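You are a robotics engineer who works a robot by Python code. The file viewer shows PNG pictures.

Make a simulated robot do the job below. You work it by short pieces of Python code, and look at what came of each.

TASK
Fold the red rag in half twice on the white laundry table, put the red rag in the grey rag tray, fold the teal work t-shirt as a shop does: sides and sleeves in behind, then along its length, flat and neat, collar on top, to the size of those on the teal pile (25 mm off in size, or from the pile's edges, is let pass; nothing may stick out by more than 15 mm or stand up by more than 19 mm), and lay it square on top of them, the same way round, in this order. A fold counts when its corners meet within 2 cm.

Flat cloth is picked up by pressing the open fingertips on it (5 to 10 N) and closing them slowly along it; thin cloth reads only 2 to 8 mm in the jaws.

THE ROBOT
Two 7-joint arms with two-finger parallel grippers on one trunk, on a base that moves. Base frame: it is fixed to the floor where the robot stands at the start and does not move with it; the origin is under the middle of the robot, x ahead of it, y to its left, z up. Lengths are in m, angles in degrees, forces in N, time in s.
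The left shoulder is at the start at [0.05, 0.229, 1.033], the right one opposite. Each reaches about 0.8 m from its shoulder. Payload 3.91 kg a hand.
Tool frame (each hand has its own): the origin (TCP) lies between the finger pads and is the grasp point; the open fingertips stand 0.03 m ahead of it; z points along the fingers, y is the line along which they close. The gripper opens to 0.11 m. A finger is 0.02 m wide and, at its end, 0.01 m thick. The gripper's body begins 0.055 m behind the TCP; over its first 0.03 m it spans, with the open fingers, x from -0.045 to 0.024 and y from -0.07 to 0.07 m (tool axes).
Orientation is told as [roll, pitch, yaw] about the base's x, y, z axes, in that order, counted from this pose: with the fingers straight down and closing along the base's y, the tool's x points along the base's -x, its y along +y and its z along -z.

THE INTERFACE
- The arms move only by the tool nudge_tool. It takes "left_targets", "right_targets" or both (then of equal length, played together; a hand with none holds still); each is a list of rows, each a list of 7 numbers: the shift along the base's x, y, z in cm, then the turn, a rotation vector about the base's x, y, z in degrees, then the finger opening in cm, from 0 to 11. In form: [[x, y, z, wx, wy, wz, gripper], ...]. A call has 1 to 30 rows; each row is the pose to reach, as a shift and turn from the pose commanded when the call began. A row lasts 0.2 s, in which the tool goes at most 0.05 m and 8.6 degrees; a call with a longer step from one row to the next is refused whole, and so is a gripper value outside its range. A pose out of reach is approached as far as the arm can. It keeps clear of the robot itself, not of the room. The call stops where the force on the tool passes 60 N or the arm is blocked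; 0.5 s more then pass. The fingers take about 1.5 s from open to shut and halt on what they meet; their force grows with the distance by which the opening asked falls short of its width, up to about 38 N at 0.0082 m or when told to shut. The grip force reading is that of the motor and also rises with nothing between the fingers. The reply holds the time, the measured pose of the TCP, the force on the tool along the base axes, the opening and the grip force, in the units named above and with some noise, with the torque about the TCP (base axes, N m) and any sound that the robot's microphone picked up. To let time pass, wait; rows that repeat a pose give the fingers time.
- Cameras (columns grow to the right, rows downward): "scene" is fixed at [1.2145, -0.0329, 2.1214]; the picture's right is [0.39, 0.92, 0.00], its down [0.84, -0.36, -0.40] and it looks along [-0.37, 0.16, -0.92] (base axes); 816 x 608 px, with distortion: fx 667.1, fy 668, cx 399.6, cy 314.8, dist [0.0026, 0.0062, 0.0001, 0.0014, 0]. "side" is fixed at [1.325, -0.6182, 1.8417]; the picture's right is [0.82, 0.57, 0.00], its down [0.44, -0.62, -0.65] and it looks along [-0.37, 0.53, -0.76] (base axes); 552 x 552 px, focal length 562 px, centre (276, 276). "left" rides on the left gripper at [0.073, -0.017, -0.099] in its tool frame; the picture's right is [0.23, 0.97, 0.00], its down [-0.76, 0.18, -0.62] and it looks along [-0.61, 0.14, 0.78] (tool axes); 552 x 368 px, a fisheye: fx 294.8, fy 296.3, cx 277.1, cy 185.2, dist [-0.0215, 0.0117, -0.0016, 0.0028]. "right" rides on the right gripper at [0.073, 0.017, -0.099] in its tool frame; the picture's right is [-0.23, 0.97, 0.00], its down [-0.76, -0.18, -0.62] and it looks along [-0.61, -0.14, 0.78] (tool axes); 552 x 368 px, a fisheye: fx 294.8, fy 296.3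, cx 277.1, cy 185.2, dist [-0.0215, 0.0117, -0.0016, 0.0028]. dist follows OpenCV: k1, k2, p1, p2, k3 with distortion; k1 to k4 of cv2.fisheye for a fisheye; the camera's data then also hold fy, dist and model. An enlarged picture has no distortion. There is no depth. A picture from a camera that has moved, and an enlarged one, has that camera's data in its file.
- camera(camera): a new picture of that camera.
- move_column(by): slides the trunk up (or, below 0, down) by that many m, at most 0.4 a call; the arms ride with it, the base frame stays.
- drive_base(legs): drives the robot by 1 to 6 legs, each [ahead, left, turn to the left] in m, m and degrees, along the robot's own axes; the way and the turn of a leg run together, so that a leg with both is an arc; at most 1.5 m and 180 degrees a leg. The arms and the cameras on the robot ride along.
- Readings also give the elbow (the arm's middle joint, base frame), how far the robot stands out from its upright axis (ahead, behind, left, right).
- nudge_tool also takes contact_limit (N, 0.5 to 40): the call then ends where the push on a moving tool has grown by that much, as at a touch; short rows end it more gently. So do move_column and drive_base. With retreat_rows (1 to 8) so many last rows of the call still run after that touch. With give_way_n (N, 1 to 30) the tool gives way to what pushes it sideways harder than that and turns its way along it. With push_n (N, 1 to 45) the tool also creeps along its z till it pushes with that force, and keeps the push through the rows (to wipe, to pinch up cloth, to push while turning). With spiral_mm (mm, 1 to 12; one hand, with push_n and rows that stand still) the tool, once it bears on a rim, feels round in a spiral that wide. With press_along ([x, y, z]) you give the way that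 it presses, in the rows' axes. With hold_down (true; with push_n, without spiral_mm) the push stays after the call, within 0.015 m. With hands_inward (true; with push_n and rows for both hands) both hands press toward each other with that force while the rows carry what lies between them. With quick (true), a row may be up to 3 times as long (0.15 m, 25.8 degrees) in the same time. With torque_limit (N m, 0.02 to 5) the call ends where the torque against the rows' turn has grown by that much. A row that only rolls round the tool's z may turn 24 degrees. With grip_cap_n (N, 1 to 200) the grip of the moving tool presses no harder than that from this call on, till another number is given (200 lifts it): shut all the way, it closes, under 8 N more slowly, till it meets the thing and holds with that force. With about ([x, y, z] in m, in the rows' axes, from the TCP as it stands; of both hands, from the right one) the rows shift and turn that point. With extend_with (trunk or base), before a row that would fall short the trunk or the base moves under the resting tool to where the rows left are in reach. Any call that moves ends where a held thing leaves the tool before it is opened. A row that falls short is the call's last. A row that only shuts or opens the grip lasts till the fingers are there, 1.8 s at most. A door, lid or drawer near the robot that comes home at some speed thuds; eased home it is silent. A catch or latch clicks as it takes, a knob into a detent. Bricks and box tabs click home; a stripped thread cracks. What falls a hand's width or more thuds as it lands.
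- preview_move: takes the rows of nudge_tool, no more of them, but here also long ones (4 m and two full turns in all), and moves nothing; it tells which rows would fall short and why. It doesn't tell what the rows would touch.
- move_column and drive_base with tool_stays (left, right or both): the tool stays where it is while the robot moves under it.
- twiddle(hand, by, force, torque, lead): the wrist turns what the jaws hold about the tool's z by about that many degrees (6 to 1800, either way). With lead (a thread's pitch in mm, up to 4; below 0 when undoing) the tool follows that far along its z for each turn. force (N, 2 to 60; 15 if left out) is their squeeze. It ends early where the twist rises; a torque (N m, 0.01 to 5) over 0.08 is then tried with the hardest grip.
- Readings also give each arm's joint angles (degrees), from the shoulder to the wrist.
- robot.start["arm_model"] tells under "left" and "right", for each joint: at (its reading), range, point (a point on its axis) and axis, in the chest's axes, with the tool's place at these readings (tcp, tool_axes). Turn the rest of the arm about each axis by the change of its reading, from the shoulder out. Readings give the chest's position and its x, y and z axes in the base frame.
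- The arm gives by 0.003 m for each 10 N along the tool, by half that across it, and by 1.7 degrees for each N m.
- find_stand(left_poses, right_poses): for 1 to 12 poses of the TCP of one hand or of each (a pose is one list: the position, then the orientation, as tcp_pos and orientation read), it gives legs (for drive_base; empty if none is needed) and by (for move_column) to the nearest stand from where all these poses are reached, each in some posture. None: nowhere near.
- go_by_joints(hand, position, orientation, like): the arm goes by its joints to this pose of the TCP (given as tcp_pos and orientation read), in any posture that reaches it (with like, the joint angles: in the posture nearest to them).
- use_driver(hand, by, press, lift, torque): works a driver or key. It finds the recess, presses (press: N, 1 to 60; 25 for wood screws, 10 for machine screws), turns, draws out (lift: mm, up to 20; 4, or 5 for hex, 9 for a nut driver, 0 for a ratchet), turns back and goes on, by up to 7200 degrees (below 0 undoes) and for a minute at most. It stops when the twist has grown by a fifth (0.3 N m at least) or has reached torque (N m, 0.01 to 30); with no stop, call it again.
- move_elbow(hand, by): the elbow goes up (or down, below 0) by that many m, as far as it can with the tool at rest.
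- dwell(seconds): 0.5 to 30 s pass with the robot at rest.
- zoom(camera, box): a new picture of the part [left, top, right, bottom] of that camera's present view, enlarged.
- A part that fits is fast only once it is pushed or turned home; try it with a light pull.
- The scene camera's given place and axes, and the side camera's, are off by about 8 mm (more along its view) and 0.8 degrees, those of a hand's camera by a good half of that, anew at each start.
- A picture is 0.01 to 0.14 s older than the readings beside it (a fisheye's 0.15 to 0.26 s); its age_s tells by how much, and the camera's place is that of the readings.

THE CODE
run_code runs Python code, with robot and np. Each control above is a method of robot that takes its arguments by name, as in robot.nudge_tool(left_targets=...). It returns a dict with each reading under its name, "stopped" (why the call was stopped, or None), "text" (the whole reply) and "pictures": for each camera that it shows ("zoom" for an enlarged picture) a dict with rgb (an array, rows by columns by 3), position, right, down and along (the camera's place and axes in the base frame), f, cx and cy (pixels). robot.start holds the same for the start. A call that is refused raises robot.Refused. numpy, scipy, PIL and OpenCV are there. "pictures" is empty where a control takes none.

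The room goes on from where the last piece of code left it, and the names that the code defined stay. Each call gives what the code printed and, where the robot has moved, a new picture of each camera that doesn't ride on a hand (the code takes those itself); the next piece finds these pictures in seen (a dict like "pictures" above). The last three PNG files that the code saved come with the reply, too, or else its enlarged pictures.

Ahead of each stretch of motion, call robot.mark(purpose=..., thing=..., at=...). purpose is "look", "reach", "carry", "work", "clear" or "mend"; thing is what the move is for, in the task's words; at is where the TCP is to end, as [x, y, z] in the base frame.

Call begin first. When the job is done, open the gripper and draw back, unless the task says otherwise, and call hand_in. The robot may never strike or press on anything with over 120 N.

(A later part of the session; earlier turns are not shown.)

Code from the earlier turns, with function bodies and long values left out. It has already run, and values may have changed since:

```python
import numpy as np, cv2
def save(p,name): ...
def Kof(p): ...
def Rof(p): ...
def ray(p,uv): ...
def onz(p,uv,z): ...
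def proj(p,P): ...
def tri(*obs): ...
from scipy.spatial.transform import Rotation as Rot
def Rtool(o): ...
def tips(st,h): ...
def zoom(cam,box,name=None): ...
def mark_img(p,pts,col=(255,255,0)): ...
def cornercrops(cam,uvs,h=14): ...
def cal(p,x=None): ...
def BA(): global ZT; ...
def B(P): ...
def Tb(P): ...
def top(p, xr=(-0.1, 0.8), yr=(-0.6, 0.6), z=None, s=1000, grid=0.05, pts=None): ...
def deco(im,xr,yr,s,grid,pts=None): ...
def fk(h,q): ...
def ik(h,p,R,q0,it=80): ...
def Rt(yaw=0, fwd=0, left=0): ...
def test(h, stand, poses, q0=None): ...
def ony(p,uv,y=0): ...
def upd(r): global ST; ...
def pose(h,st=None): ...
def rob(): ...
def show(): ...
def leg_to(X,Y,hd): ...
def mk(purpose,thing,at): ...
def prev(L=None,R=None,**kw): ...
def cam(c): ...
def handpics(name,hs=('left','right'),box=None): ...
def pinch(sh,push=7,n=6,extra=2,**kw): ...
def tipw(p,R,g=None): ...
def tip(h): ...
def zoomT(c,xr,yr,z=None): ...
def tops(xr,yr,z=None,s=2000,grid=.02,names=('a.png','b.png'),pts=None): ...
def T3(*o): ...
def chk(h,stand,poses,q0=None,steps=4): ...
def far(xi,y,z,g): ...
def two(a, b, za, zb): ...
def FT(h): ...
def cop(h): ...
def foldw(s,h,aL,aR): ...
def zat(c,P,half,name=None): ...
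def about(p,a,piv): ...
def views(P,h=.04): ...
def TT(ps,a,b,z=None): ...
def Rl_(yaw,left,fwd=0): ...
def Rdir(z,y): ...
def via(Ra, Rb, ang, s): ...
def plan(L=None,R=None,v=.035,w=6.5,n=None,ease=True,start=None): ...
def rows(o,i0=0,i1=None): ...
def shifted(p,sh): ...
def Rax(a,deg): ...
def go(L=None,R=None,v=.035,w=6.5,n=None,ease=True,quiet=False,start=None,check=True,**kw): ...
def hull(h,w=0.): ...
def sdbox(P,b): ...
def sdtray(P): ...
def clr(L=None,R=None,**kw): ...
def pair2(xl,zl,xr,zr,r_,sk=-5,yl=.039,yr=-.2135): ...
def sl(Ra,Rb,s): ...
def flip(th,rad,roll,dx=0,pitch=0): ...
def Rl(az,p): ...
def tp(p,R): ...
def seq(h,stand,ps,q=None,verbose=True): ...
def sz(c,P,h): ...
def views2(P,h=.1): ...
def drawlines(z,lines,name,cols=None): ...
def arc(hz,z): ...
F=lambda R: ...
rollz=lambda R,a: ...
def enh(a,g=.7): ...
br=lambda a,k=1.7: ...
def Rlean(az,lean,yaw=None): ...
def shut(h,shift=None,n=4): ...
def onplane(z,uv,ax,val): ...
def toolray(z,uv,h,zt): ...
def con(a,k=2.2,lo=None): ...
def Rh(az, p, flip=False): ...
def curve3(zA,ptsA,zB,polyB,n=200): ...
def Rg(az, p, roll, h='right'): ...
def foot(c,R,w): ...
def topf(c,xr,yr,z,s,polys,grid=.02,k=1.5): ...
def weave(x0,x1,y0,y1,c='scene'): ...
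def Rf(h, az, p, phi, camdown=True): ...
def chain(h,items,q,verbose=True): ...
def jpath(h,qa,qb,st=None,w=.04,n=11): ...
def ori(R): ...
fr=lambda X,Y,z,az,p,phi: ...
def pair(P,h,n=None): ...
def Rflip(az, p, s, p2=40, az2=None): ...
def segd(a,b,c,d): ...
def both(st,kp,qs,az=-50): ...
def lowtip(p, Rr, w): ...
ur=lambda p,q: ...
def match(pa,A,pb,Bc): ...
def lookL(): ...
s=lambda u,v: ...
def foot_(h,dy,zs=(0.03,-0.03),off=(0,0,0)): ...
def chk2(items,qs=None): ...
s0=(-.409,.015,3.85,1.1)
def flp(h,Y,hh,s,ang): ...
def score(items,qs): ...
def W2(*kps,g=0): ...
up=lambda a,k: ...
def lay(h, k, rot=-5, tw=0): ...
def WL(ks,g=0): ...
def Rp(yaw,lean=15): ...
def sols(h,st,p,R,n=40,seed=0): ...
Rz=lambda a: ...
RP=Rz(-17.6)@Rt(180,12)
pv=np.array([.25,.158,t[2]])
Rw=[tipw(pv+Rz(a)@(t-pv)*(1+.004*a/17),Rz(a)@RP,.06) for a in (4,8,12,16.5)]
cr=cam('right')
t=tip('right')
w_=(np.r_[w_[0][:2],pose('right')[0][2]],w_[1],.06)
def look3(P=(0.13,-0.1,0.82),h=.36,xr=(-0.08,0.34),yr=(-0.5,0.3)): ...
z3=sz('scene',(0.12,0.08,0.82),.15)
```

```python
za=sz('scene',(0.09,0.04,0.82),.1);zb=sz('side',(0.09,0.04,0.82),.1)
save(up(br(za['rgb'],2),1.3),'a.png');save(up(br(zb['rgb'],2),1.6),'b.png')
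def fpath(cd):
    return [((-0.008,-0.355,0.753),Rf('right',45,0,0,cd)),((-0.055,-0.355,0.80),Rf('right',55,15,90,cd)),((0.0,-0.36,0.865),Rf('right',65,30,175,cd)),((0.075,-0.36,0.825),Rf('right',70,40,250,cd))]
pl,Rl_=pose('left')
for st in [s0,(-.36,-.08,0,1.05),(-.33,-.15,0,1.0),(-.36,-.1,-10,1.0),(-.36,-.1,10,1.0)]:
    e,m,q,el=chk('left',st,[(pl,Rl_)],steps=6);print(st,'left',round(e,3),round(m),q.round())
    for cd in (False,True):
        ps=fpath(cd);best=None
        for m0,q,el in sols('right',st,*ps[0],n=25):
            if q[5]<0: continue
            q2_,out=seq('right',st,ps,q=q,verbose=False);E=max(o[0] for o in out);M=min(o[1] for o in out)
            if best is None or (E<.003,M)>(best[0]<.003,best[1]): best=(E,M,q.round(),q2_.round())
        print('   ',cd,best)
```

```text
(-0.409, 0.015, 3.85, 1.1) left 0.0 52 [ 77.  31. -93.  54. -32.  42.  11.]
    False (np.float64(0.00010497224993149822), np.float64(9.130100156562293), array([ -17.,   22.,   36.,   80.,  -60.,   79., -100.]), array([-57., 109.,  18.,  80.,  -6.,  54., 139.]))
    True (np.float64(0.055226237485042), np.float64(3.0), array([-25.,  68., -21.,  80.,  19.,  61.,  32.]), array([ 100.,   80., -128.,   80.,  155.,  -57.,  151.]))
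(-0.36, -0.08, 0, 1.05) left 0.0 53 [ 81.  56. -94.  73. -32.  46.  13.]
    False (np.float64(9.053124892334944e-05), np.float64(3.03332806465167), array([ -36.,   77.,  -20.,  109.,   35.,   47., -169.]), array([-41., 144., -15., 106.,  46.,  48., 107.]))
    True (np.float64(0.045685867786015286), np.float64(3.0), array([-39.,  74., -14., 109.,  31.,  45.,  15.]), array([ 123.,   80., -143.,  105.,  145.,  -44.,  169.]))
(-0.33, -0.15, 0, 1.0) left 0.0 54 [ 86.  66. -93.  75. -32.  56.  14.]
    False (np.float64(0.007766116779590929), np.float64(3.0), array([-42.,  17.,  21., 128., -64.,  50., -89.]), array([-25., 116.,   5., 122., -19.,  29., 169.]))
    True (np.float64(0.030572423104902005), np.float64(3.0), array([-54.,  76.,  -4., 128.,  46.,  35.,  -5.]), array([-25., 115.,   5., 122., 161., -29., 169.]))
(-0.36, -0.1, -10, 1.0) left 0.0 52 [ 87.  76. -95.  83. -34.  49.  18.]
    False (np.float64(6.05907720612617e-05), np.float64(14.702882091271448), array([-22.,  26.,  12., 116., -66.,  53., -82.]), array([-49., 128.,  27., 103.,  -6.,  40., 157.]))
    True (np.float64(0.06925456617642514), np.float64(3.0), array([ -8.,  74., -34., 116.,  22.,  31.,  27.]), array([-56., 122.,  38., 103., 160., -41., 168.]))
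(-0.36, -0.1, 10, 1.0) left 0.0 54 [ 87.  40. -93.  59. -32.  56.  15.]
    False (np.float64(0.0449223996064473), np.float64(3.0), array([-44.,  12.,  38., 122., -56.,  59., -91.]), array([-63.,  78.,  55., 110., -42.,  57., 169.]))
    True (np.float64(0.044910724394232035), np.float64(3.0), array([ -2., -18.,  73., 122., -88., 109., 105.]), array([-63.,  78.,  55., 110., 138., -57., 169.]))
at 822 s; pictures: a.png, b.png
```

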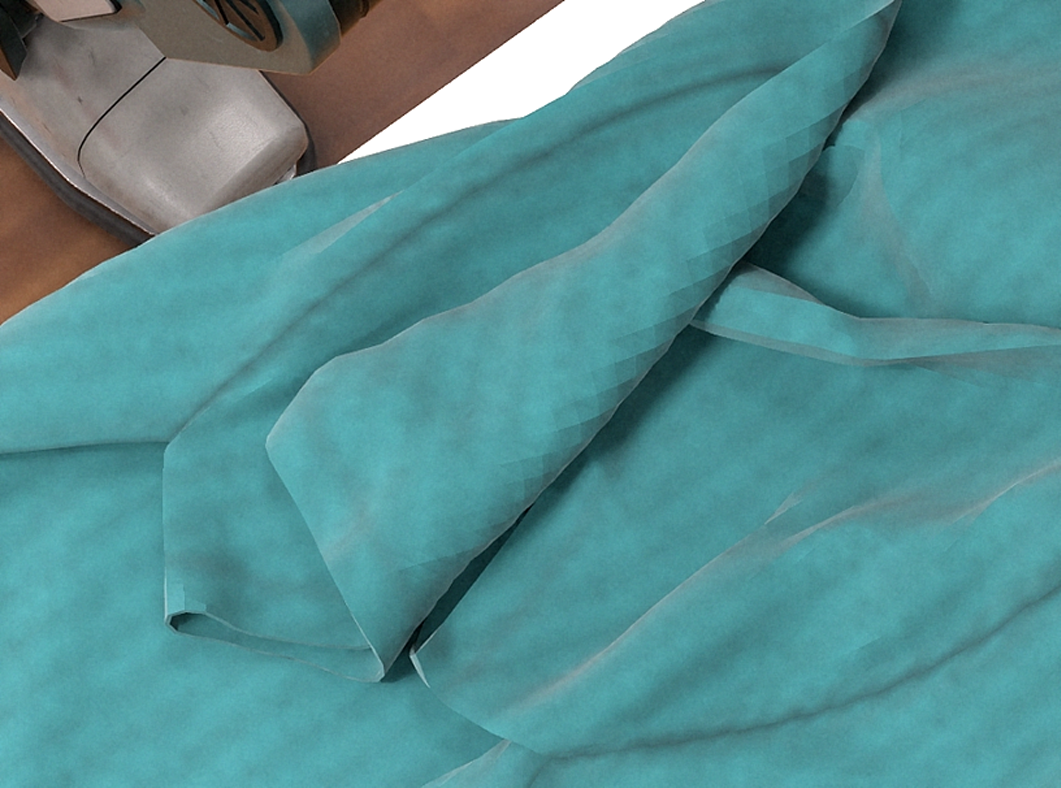

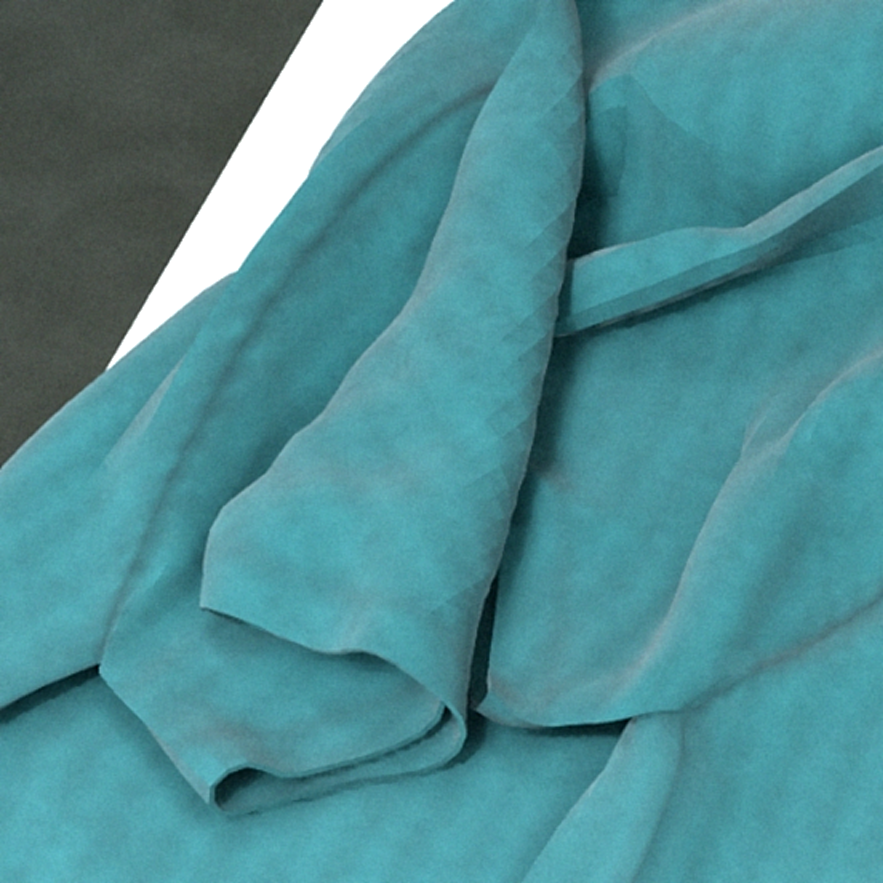

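```python
A=lambda u,v:(u/1.3,v/1.3);S=lambda u,v:(u/1.6,v/1.6)
for nm,a_,b_ in (('cuff top corner',(268,450),(201,606)),('cuff low corner',(166,622),(211,803)),('armpit',(165,445),(99,668)),('far cuff low',(412,652),(478,708)),('far armpit',(535,760),(680,712)),('curl',(742,262),(567,260)),('curl2',(692,321),(555,337))):
    print(nm,T3((za,A(*a_)),(zb,S(*b_))))
curve3(zb,[S(300,643),S(360,652),S(420,680),S(455,715)],za,[A(268,450),A(320,540),A(365,635),A(384,678)])
curve3(zb,[S(640,240),S(735,228),S(820,185)],za,[A(742,262),A(800,285),A(850,315),A(960,320),A(1060,325)])
for n in ['stereo','hmap','dense','height']:
    if n in globals(): print(n,globals()[n])
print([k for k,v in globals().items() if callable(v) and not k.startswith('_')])
```

```text
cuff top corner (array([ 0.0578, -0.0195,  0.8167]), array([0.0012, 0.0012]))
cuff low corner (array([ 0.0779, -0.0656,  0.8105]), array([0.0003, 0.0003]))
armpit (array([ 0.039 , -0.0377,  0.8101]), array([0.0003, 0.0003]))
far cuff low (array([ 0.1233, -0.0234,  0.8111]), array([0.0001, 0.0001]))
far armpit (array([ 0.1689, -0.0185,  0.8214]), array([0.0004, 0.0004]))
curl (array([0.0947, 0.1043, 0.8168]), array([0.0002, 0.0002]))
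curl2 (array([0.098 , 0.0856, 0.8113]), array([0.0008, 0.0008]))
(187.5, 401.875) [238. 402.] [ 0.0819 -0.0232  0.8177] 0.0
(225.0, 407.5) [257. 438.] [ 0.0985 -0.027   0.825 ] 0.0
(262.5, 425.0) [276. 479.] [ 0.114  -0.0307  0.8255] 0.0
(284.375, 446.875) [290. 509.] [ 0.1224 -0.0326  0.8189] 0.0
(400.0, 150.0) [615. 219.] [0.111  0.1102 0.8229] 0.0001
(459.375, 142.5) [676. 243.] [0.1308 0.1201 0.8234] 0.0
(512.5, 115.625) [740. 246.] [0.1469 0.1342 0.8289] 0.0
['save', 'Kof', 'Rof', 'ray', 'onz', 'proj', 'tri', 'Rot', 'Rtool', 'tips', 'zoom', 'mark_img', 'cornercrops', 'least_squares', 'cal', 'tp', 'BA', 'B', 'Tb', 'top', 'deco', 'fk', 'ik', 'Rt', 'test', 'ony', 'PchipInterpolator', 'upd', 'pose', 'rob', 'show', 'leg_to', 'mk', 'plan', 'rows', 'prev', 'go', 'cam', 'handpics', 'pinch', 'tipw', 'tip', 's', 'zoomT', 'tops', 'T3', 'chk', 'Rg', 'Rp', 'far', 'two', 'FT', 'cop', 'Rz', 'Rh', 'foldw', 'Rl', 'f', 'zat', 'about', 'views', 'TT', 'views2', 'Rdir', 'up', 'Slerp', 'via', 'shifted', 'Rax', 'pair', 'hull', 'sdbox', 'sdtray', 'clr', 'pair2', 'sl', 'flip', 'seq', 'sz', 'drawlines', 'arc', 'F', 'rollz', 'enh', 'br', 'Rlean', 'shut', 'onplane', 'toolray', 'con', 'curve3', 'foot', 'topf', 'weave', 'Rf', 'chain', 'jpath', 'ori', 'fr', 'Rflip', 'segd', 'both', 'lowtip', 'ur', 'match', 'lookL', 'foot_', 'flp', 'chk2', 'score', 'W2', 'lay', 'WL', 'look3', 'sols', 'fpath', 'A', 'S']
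at 822 s; pictures: none, as the robot has not moved
```

```python
t=tip('right');Rr=pose('right')[1];R0_=Rf('right',45,5,0,False);print(R0_.round(2))
d45=np.array([.707,.707,0])
Rpre=[tipw(t+[-.005,0,.03],Rr,.06),tipw((0.09,-.385,.87),sl(Rr,R0_,.3),.05),tipw((-.03,-.42,.83),sl(Rr,R0_,.7),.045),tipw((-.045,-.42,.76),R0_,.04)]
prev(R=Rpre);clr(R=Rpre)
prev(R=Rpre+[tipw(*p,0) for p in fpath(False)],v=.05,w=8)
```

```text
[[ 0.06  0.71  0.7 ]
 [ 0.06 -0.71  0.7 ]
 [ 1.    0.   -0.09]]
17 rows; every row is in reach
clear {'right': {'fing-slab': 0.005}}
63 rows; right hand would fall short: row 8, 9, 10, 11, 12, 13, 14 (row 8: joint 2, 3 at its end (1 is at the shoulder); short by 0.02 m and 2.0 degrees; another posture of the arm reaches the last pose; with extend_with the robot looks for a place from which the rows are in reach)
at 822 s; pictures: scene, side
```

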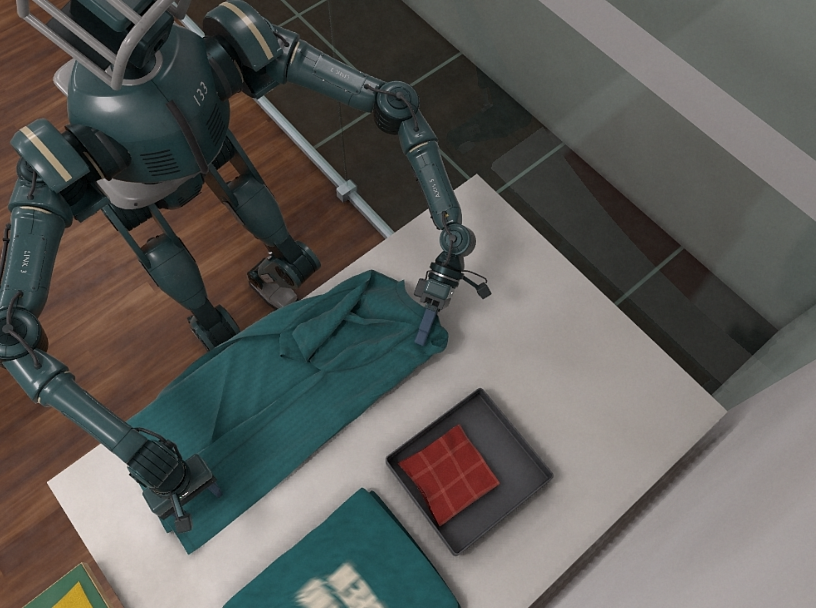

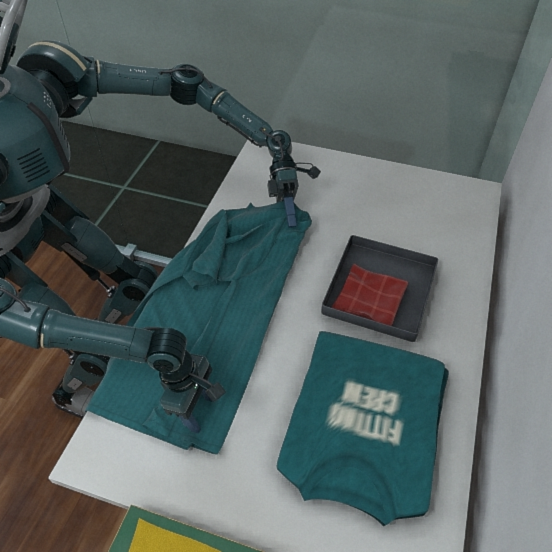

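```python
st=tuple(rob())
PRE=np.array([-.06,-.43,.775])
so=[x for x in sols('right',st,PRE,R0_,n=60) if x[1][5]>0]
for m,q,el in so[:12]: 
    q2_,out=seq('right',st,fpath(False),q=q,verbose=False);print(round(m),q.round(),el.round(2),[round(o[1]) for o in out],round(max(o[0] for o in out),3))
e,m,qa,_=chk('right',st,[tp(t+[-.02,-.005,.06],Rr)]);print(qa.round())
```

```text
35 [ -31.   36.   37.   78.  -45.   79. -104.] [-0.44 -0.41  0.88] [44, 15, 8, 7] 0.0
35 [ -31.   36.   37.   77.  -44.   79. -104.] [-0.44 -0.41  0.88] [44, 15, 8, 7] 0.0
32 [ -34.   40.   33.   78.  -38.   76. -108.] [-0.45 -0.42  0.9 ] [42, 11, 7, 6] 0.0
29 [ -37.   42.   31.   78.  -34.   74. -110.] [-0.45 -0.43  0.91] [40, 9, 6, 6] 0.0
28 [-23.  29.  46.  78. -58.  87. -98.] [-0.42 -0.38  0.85] [35, 28, 16, 9] 0.0
27 [ -39.   46.   27.   78.  -27.   72. -114.] [-0.45 -0.45  0.93] [39, 8, 6, 5] 0.0
23 [-18.  25.  51.  78. -65.  92. -95.] [-0.41 -0.36  0.84] [29, 35, 33, 6] 0.0
22 [ -44.   53.   22.   78.  -15.   69. -122.] [-0.44 -0.47  0.96] [37, 6, 5, 5] 0.0
18 [-14.  22.  55.  78. -71.  97. -93.] [-0.39 -0.34  0.82] [24, 24, 28, 3] 0.0
15 [ -51.   65.   11.   78.    6.   68. -136.] [-0.41 -0.5   1.01] [34, 4, 4, 4] 0.0
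15 [-11.  20.  59.  78. -76. 100. -92.] [-0.38 -0.33  0.82] [19, 16, 16, 3] 0.0
13 [ -53.   71.    6.   78.   16.   69. -142.] [-0.39 -0.51  1.03] [29, 11, 8, 7] 0.0
[  97.   54. -105.   70.  -87.   71.   21.]
at 822 s; pictures: none, as the robot has not moved
```

```python
qb=[x for x in so if abs(x[1][0]+23)<3][0][1]
jpath('right',qa,qb)
print()
PRE2=np.array([-.07,-.43,.86]);R02=Rf('right',40,15,0,False)
for m,q,el in [x for x in sols('right',st,PRE2,R02,n=40) if x[1][5]>0][:6]: print(round(m),q.round(),el.round(2))
```

```text
0.0 [ 0.204 -0.357  0.865] [ 0.21 -0.   -0.98] slab 0.065 maxX 0.273
0.1 [ 0.195 -0.28   0.841] [ 0.15  0.2  -0.97] slab 0.036 maxX 0.278
0.2 [ 0.178 -0.216  0.826] [ 0.08  0.4  -0.91] slab 0.015 maxX 0.271
0.3 [ 0.159 -0.171  0.82 ] [ 0.02  0.59 -0.81] slab 0.004 maxX 0.256
0.4 [ 0.142 -0.147  0.819] [-0.    0.75 -0.66] slab -0.001 maxX 0.237
0.5 [ 0.127 -0.147  0.819] [ 0.02  0.87 -0.5 ] slab -0.006 maxX 0.214
0.6 [ 0.112 -0.171  0.815] [ 0.1   0.94 -0.34] slab -0.014 maxX 0.184
0.7 [ 0.091 -0.216  0.805] [ 0.23  0.95 -0.2 ] slab -0.014 maxX 0.143
0.8 [ 0.059 -0.278  0.791] [ 0.38  0.92 -0.11] slab -0.014 maxX 0.094
0.9 [ 0.009 -0.352  0.778] [ 0.55  0.83 -0.07] slab -0.014 maxX 0.035
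1.0 [-0.06  -0.43   0.775] [ 0.7   0.7  -0.09] slab 0.038 maxX -0.038

28 [-25.  24.  61. 102. -71.  87. -72.] [-0.44 -0.36  0.85]
23 [-43.  35.  54. 102. -55.  70. -81.] [-0.49 -0.41  0.91]
22 [-44.  35.  53. 102. -53.  69. -82.] [-0.49 -0.41  0.92]
16 [  21.  111.  -87.  102.   44.   63. -156.] [-0.36 -0.51  1.19]
13 [-53.  41.  51. 102. -44.  62. -88.] [-0.5  -0.43  0.95]
13 [-53.  41.  51. 102. -43.  62. -88.] [-0.5  -0.44  0.96]
at 822 s; pictures: none, as the robot has not moved
```

```python
Rpre=[tipw(t+[-.004,0,.03],Rr,.06),tipw((0.09,-.385,.875),sl(Rr,R0_,.3),.05),tipw((-.035,-.42,.84),sl(Rr,R0_,.7),.045),tipw((-.05,-.425,.765),R0_,.04)]
clr(R=Rpre)
mk('mend','teal work t-shirt',(-0.03,-0.376,.755))
r=go(R=Rpre,v=.03)
cr=cam('right');save(up(br(cr['rgb'],2),1.8),'c.png')
z1,z2=look3()
```

```text
clear {'right': {'fing-slab': 0.005}}
t 825.6 stopped None robot [-0.409  0.015  3.85   1.1  ]
  left [0.2381 0.1809 0.861 ] z [ 0.4  -0.77 -0.5 ] y [ 0.23 -0.44  0.87] w 0.0063 F [-0.2 -0.1 -0.5] gf 7.2 elb [-0.12  0.4   1.03] [ 76  30 -93  52 -32  43  10]
  right [-0.0699 -0.4464  0.765 ] z [ 0.71  0.7  -0.08] y [ 0.71 -0.71  0.  ] w 0.0396 F [-0.2 -0.6 -0.2] gf 0.1 elb [-0.43 -0.41  0.88] [ 152  143 -147   75  -44   77 -106]
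at 826 s; pictures: scene, side, c.png, a.png, b.png
```

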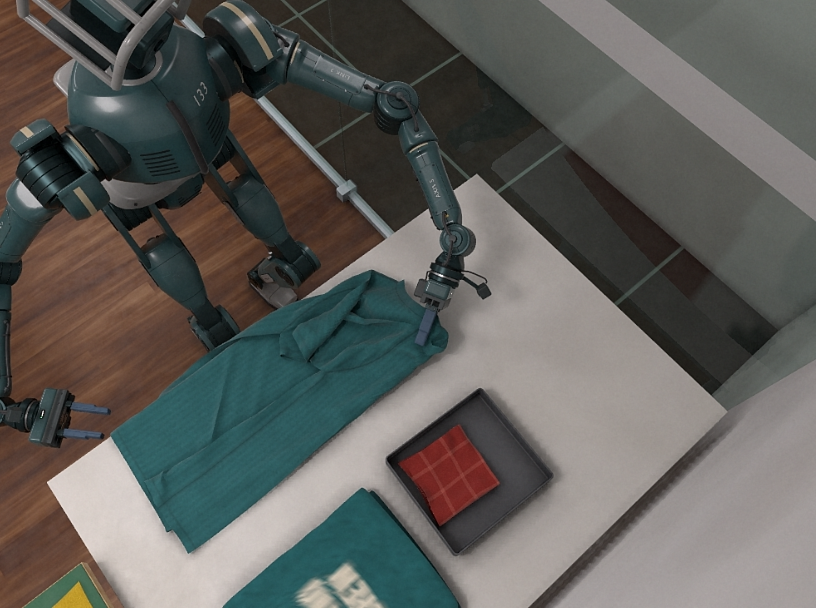

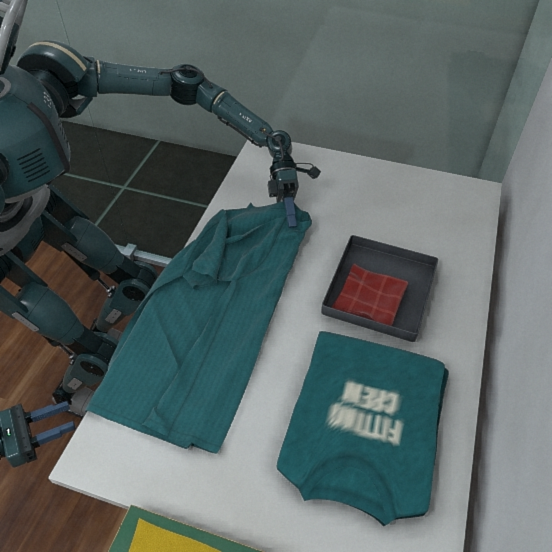

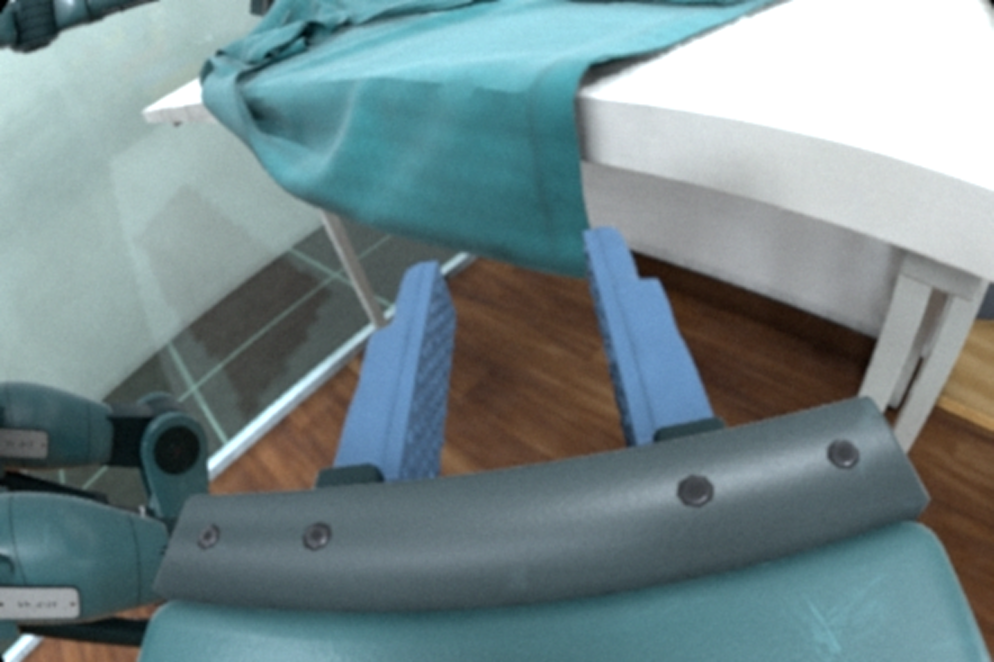

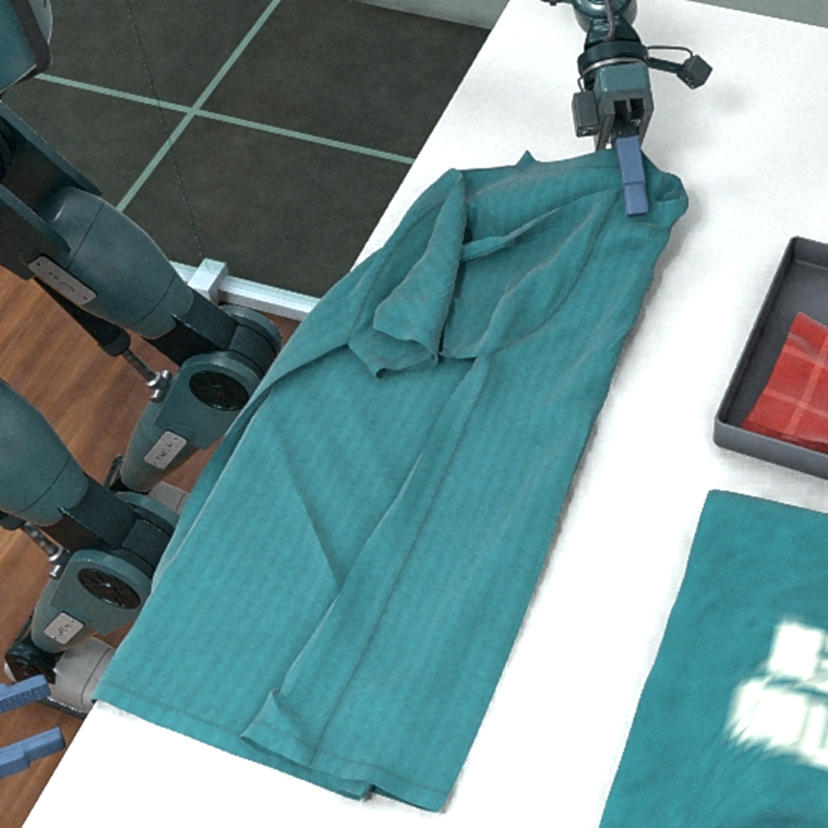

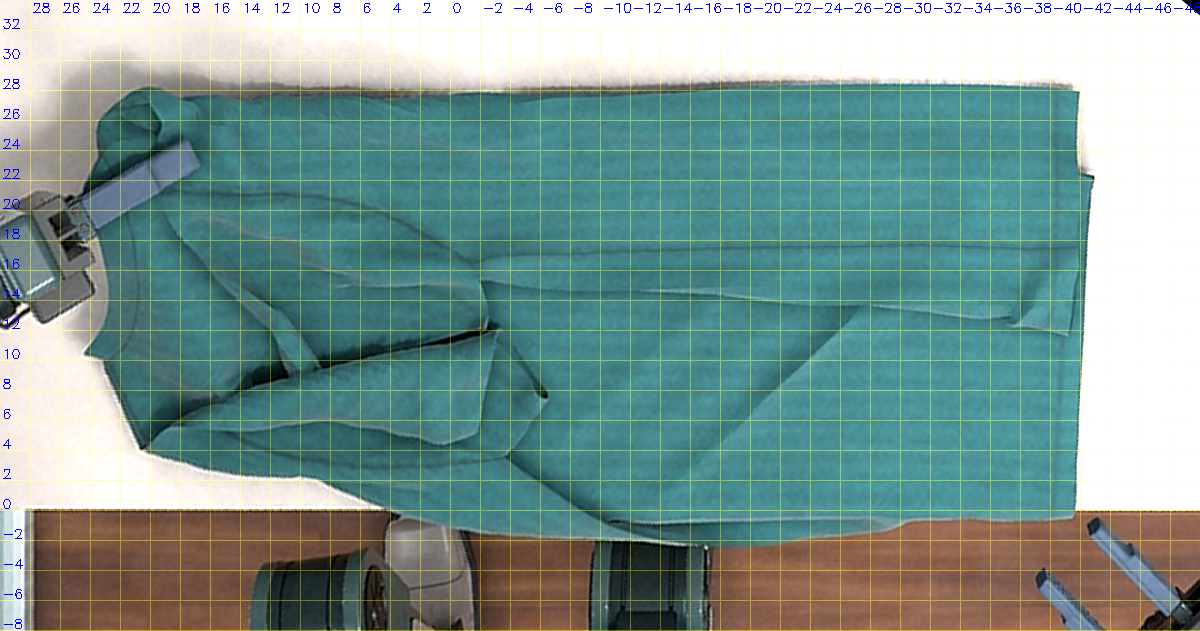

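```python
for uv in ((583,278),(587,225),(582,162),(576,97),(500,262),(350,218)):
    print(uv,onplane(cr,(uv[0]/1.8,uv[1]/1.8),0,-.005).round(3),onplane(cr,(uv[0]/1.8,uv[1]/1.8),1,-.397).round(3))
print('slab',onplane(cr,(600/1.8,166/1.8),0,-.002).round(3),onplane(cr,(600/1.8,100/1.8),0,-.002).round(3))
for az,p in ((45,5),(35,5),(55,5),(45,15),(35,15),(45,-10),(25,5)):
    Rg_=Rf('right',az,p,0,False)
    print(az,p,end=' ');prev(R=[tipw((-.03,-.40,.75),Rg_,.04),tipw((-.004,-.372,.748),Rg_,.04)])
```

```text
(583, 278) [-0.005 -0.414  0.728] [ 0.014 -0.397  0.708]
(587, 225) [-0.005 -0.42   0.754] [ 0.022 -0.397  0.732]
(582, 162) [-0.005 -0.422  0.779] [ 0.025 -0.397  0.76 ]
(576, 97) [-0.005 -0.424  0.802] [ 0.028 -0.397  0.788]
(500, 262) [-0.005 -0.366  0.719] [-0.029 -0.397  0.746]
(350, 218) [-0.005 -0.222  0.709] [-0.075 -0.397  0.793]
slab [-0.002 -0.427  0.777] [-0.002 -0.431  0.8  ]
45 5 3 rows; right hand would fall short: row 2, 3 (row 2: joint 2, 3 at its end (1 is at the shoulder); short by 0.024 m and 0.0 degrees; another posture of the arm reaches the last pose; with extend_with the robot looks for a place from which the rows are in reach)
35 5 4 rows; right hand would fall short: row 2, 3, 4 (row 2: joint 2, 3 at its end (1 is at the shoulder); short by 0.016 m and 4.0 degrees; another posture of the arm reaches the last pose; with extend_with the robot looks for a place from which the rows are in reach)
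55 5 4 rows; right hand would fall short: row 3, 4 (row 3: joint 2, 3 at its end (1 is at the shoulder); short by 0.015 m and 0.0 degrees; another posture of the arm reaches the last pose; with extend_with the robot looks for a place from which the rows are in reach)
45 15 4 rows; right hand would fall short: row 3, 4 (row 3: joint 2, 3 at its end (1 is at the shoulder); short by 0.006 m and 0.0 degrees; another posture of the arm reaches the last pose; with extend_with the robot looks for a place from which the rows are in reach)
35 15 4 rows; right hand would fall short: row 3, 4 (row 3: joint 2, 3 at its end (1 is at the shoulder); short by 0.018 m and 1.0 degrees; another posture of the arm reaches the last pose; with extend_with the robot looks for a place from which the rows are in reach)
45 -10 4 rows; right hand would fall short: row 2, 3, 4 (row 2: joint 2, 3 at its end (1 is at the shoulder); short by 0.018 m and 7.0 degrees; another posture of the arm reaches the last pose; with extend_with the robot looks for a place from which the rows are in reach)
25 5 6 rows; right hand would fall short: row 3, 4, 5, 6 (row 3: joint 2, 3 at its end (1 is at the shoulder); short by 0.016 m and 7.0 degrees; another posture of the arm reaches the last pose; with extend_with the robot looks for a place from which the rows are in reach)
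at 826 s; pictures: scene, side
```

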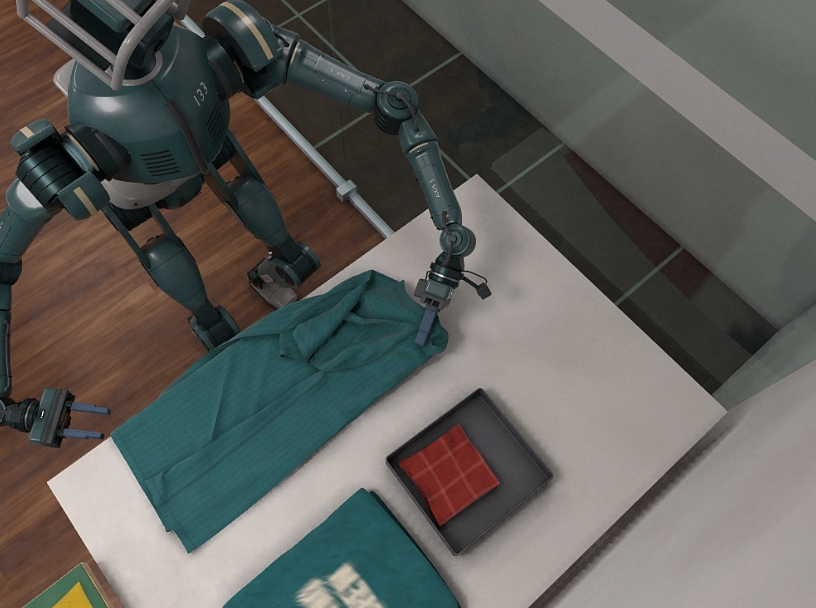

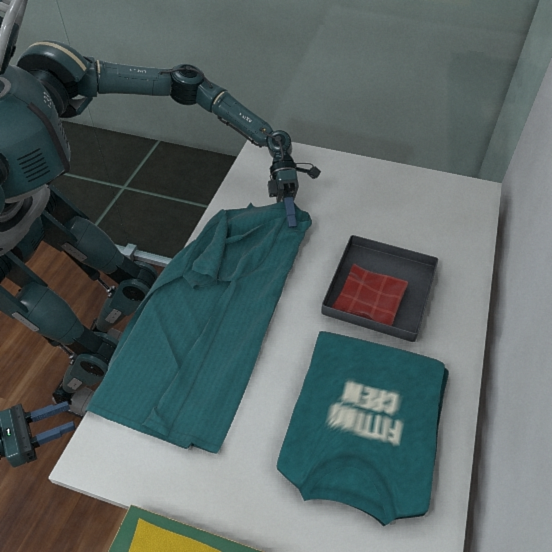

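```python
def fp2(az,p):
    return [tipw((-.026,-.418,.748),Rf('right',az,p,0,False),.04),tipw((-.002,-.39,.738),Rf('right',az,p,0,False),.04)]
for az,p in ((45,15),(50,20),(55,20),(45,25),(55,25)):
    print(az,p,end=' ');prev(R=fp2(az,p));clr(R=fp2(az,p))
```

```text
45 15 4 rows; right hand would fall short: row 4 (row 4: joint 2, 3 at its end (1 is at the shoulder); short by 0.014 m and 0.0 degrees; another posture of the arm reaches the last pose; with extend_with the robot looks for a place from which the rows are in reach)
clear {'right': {'body-slab': 0.006, 'body-legR': 0.031, 'fing-slab': 0.011}}
50 20 5 rows; every row is in reach
clear {'right': {'body-slab': -0.006, 'body-legR': 0.022, 'fing-slab': 0.005}}
55 20 5 rows; every row is in reach
clear {'right': {'body-slab': -0.008, 'body-legR': 0.014, 'fing-slab': 0.002}}
45 25 6 rows; every row is in reach
clear {'right': {'body-slab': -0.0, 'body-legR': 0.03, 'fing-slab': 0.005}}
55 25 6 rows; every row is in reach
clear {'right': {'body-slab': -0.006, 'body-legR': 0.014, 'fing-slab': -0.0}}
at 826 s; pictures: scene, side
```

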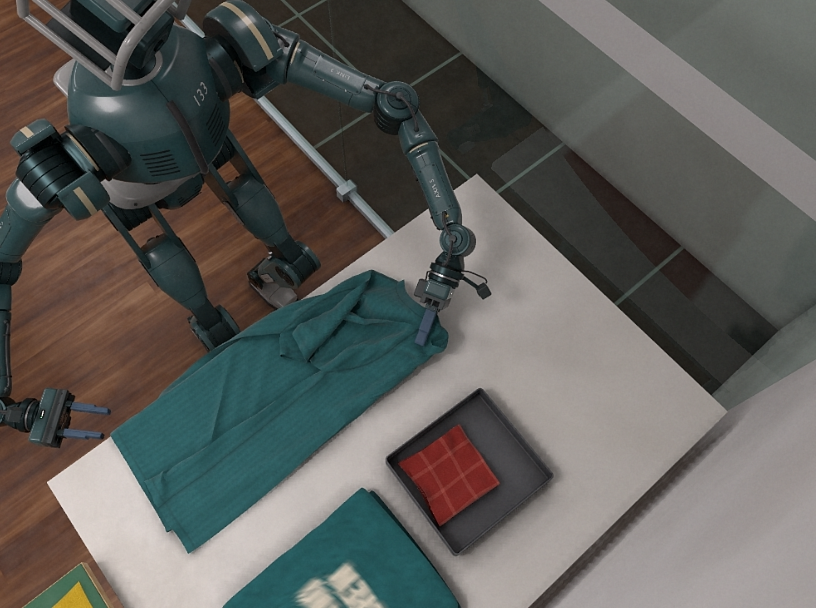

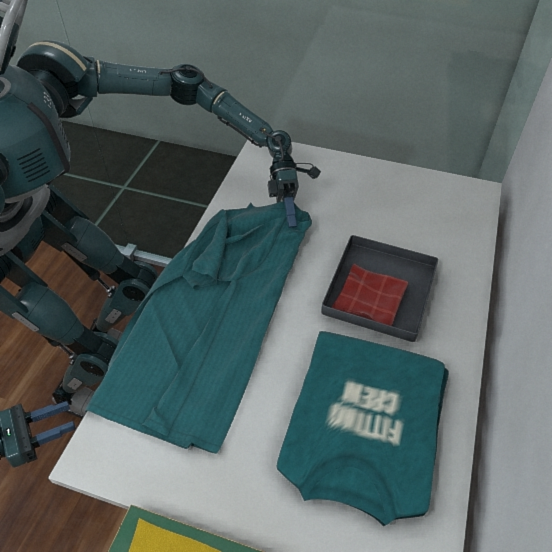

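```python
def fp2(az,p,X=-.011):
    return [tipw((X-.018,-.422,.75),Rf('right',az,p,0,False),.044),tipw((X,-.392,.738),Rf('right',az,p,0,False),.044)]
fold=[tipw((-.035,-.392,.752),Rf('right',47,22,35,False),0),tipw((-.062,-.395,.80),Rf('right',55,22,90,False),0),tipw((-.04,-.398,.858),Rf('right',62,28,140,False),0),tipw((0.015,-.40,.875),Rf('right',68,33,185,False),0),tipw((0.062,-.40,.85),Rf('right',72,38,225,False),0),tipw((0.078,-.40,.822),Rf('right',72,40,255,False),0)]
for az,p in ((45,20),(45,24)):
    print(az,p,end=' ');prev(R=fp2(az,p));clr(R=fp2(az,p))
w_=fp2(45,22);prev(R=w_+[(None,None,0)]+fold,v=.05,w=8);clr(R=w_+[(None,None,0)]+fold)
```

```text
45 20 4 rows; every row is in reach
clear {'right': {'body-slab': 0.012, 'body-legR': 0.038, 'fing-slab': 0.01}}
45 24 5 rows; every row is in reach
clear {'right': {'body-slab': 0.01, 'body-legR': 0.037, 'fing-slab': 0.009}}
52 rows; every row is in reach
clear {'right': {'body-slab': 0.011, 'body-legR': 0.038, 'fing-slab': 0.01}}
at 826 s; pictures: scene, side
```

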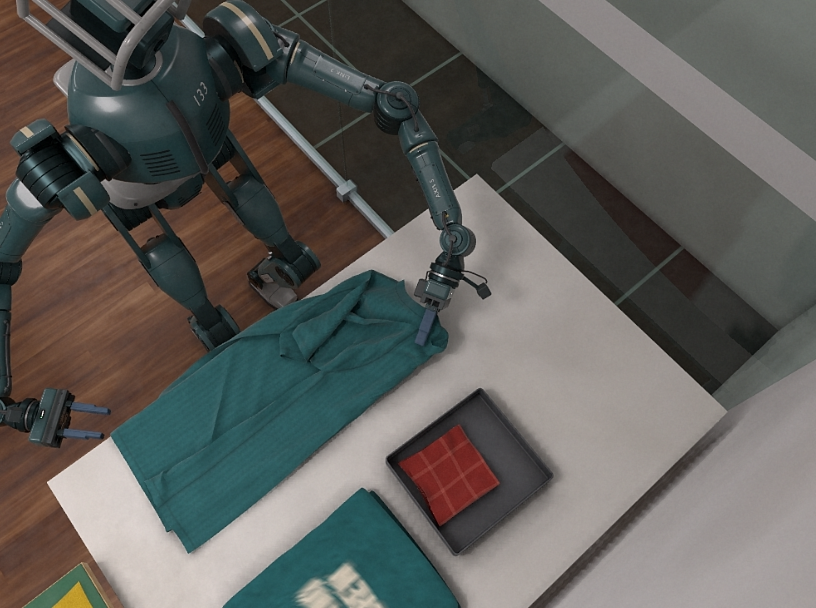

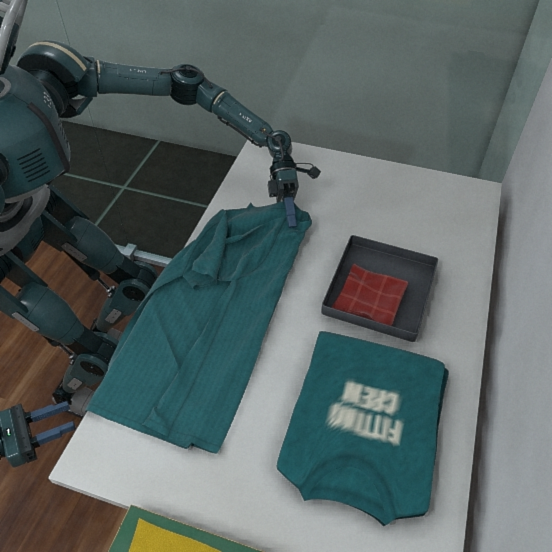

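```python
Rg_=Rf('right',45,22,0,False)
w_=[tipw((-.030,-.412,.745),Rg_,.055),tipw((-.011,-.385,.736),Rg_,.055)]
prev(R=w_);clr(R=w_)
r=go(R=w_,v=.015,contact_limit=4)
cr=cam('right');save(up(br(cr['rgb'],2),1.8),'c.png')
a,b=pair((0.0,-0.40,0.77),.09,'a.png')
```

```text
5 rows; right hand would fall short: row 5 (row 5: joint 2, 3 at its end (1 is at the shoulder); short by 0.004 m and 0.0 degrees; another posture of the arm reaches the last pose; with extend_with the robot looks for a place from which the rows are in reach)
clear {'right': {'body-slab': 0.011, 'body-legR': 0.038, 'fing-slab': 0.009}}
Traceback (most recent call last):
  File "code379", line 5, in <module>
    r=go(R=w_,v=.015,contact_limit=4)
  File "code127", line 6, in go
    if 'every row' not in r['text']: raise RuntimeError('not moved: '+r['text'])
                                     ^^^^^^^^^^^^^^^^^^^^^^^^^^^^^^^^^^^^^^^^^^^
RuntimeError: not moved: right hand would fall short: row 6 (row 6: joint 2, 3 at its end (1 is at the shoulder); short by 0.004 m and 0.0 degrees; another posture of the arm reaches the last pose; with extend_with the robot looks for a place from which the rows are in reach)
at 826 s; pictures: scene, side
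```

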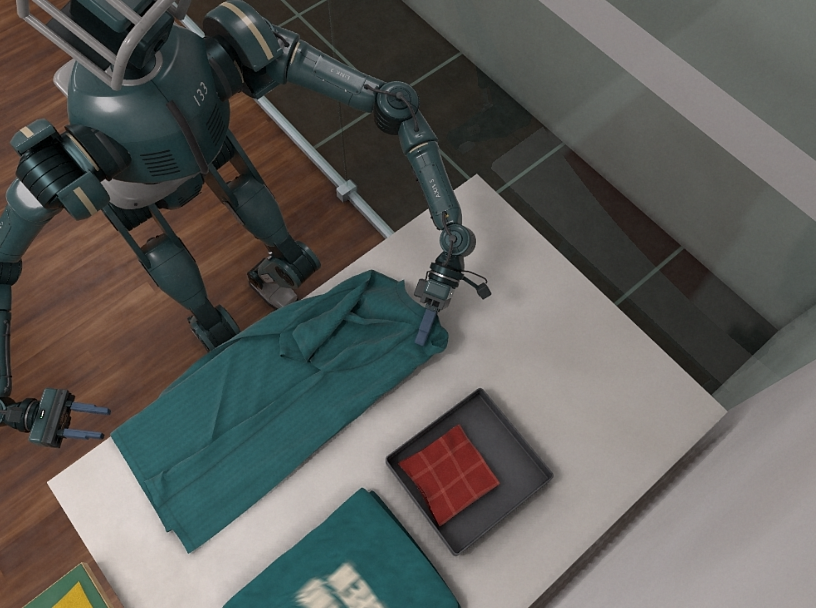

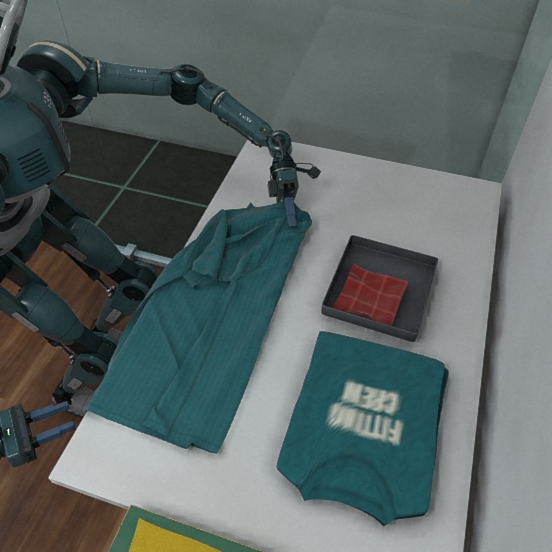

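```python
Rg_=Rf('right',45,26,0,False)
w_=[tipw((-.030,-.413,.745),Rg_,.055),tipw((-.011,-.386,.736),Rg_,.055)]
clr(R=w_)
r=go(R=w_,v=.015,contact_limit=4)
cr=cam('right');save(up(br(cr['rgb'],2),1.8),'c.png')
a,b=pair((0.0,-0.40,0.77),.09,'a.png')
```

```text
clear {'right': {'body-slab': 0.008, 'body-legR': 0.037, 'fing-slab': 0.007}}
t 828.6 stopped None robot [-0.409  0.015  3.85   1.101]
  left [0.2381 0.1809 0.8609] z [ 0.4  -0.77 -0.5 ] y [ 0.23 -0.44  0.87] w 0.0063 F [-0.4 -0.2 -0.7] gf 6.5 elb [-0.12  0.4   1.03] [ 76  30 -93  52 -32  43  10]
  right [-0.03   -0.4048  0.7494] z [ 0.64  0.63 -0.44] y [ 0.7  -0.71  0.  ] w 0.0558 F [-0.3 -0.6 -0.4] gf 0.1 elb [-0.42 -0.4   0.86] [ 156  146 -147   91  -76   68  -83]
at 829 s; pictures: scene, side, c.png, a.png
```

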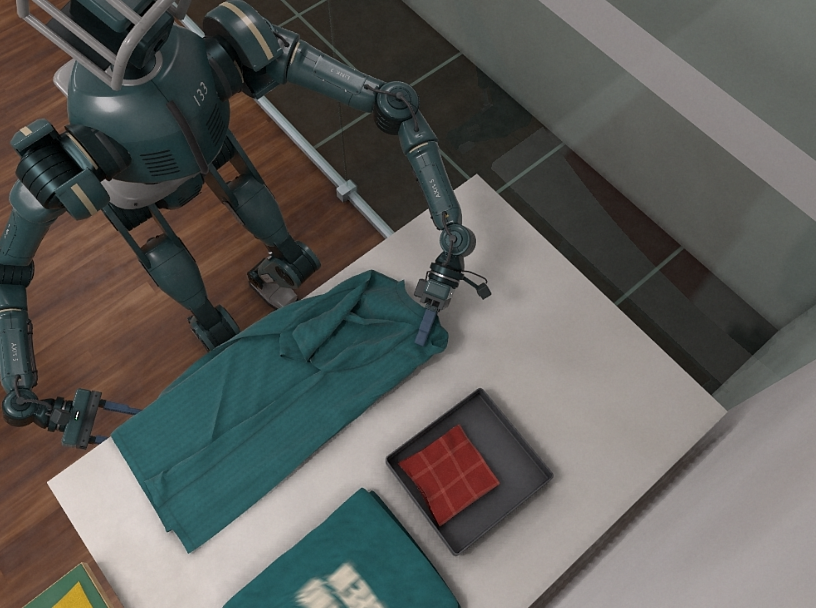

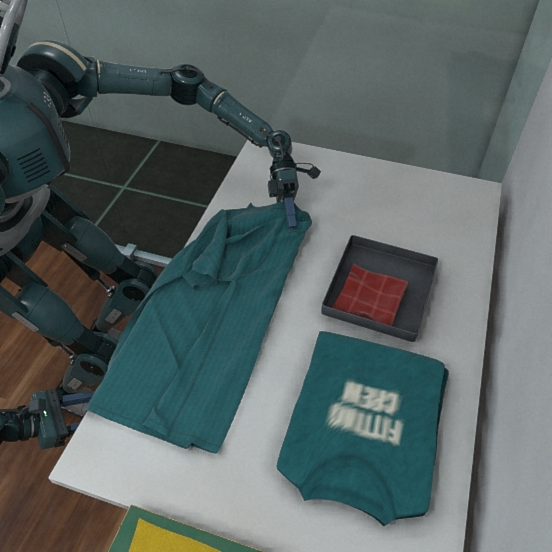

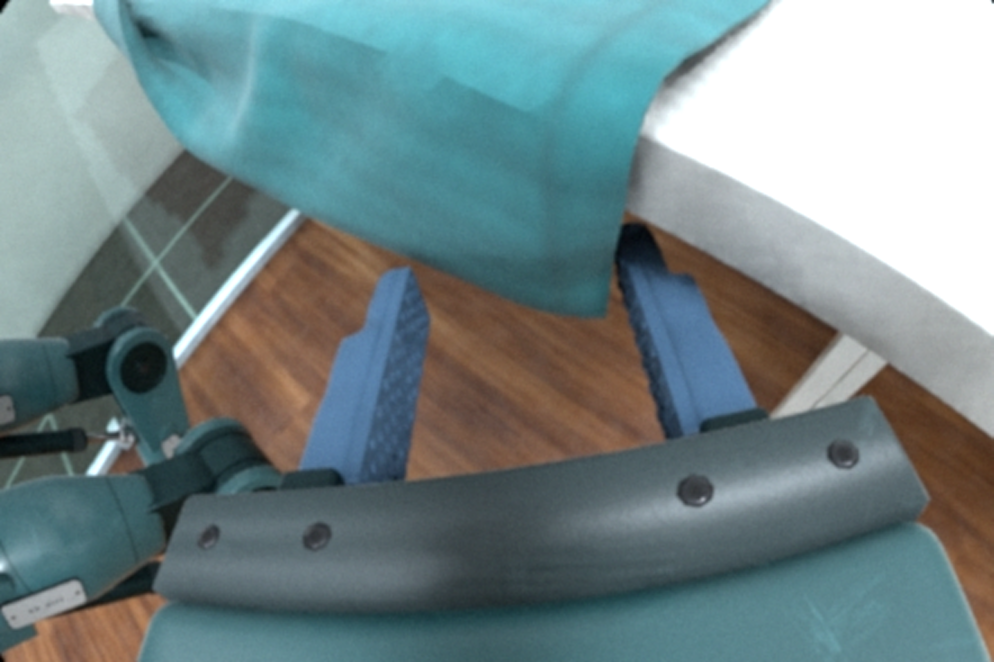

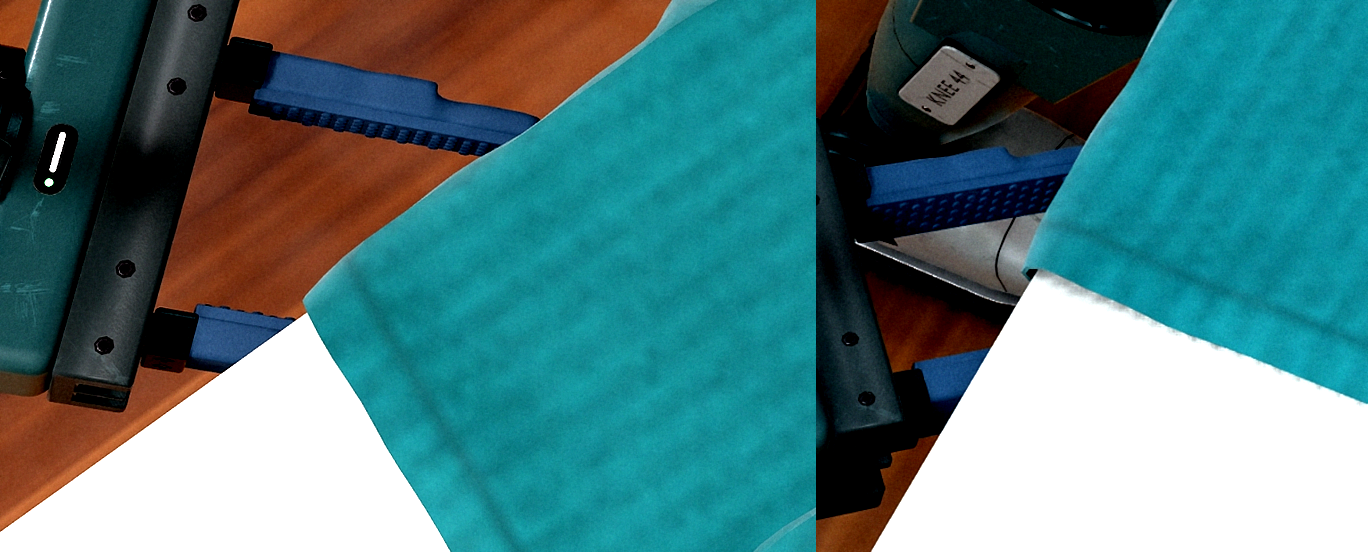

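```python
for X in (-.003,-.007,-.011): print(onplane(cr,(607/1.8,317/1.8),0,X).round(3),onplane(cr,(450/1.8,278/1.8),0,X).round(3))
t=tip('right');print(t)
```

```text
[-0.003 -0.415  0.731] [-0.003 -0.333  0.679]
[-0.007 -0.418  0.74 ] [-0.007 -0.342  0.692]
[-0.011 -0.421  0.75 ] [-0.011 -0.35   0.706]
[-0.0108 -0.3858  0.7362]
at 829 s; pictures: none, as the robot has not moved
```

```python
r=go(R=[tipw(t+[-.001,-.008,0],Rg_,0)],n=6,quiet=True)
r=go(R=[(None,None,0)],n=2)
cr=cam('right');save(up(br(cr['rgb'],2),1.8),'c.png')
```

```text
t 831.3 stopped None robot [-0.409  0.015  3.85   1.101]
  left [0.2381 0.1809 0.8609] z [ 0.4  -0.77 -0.5 ] y [ 0.23 -0.44  0.87] w 0.0063 F [-0.3 -0.2 -0.6] gf 6.5 elb [-0.12  0.4   1.03] [ 76  30 -93  52 -32  43  10]
  right [-0.0314 -0.4128  0.7494] z [ 0.63  0.64 -0.44] y [ 0.71 -0.7   0.  ] w 0.0033 F [-0.3 -0.3 -0.3] gf 38.0 elb [-0.42 -0.4   0.87] [ 156  146 -146   89  -75   70  -84]
at 831 s; pictures: scene, side, c.png
```

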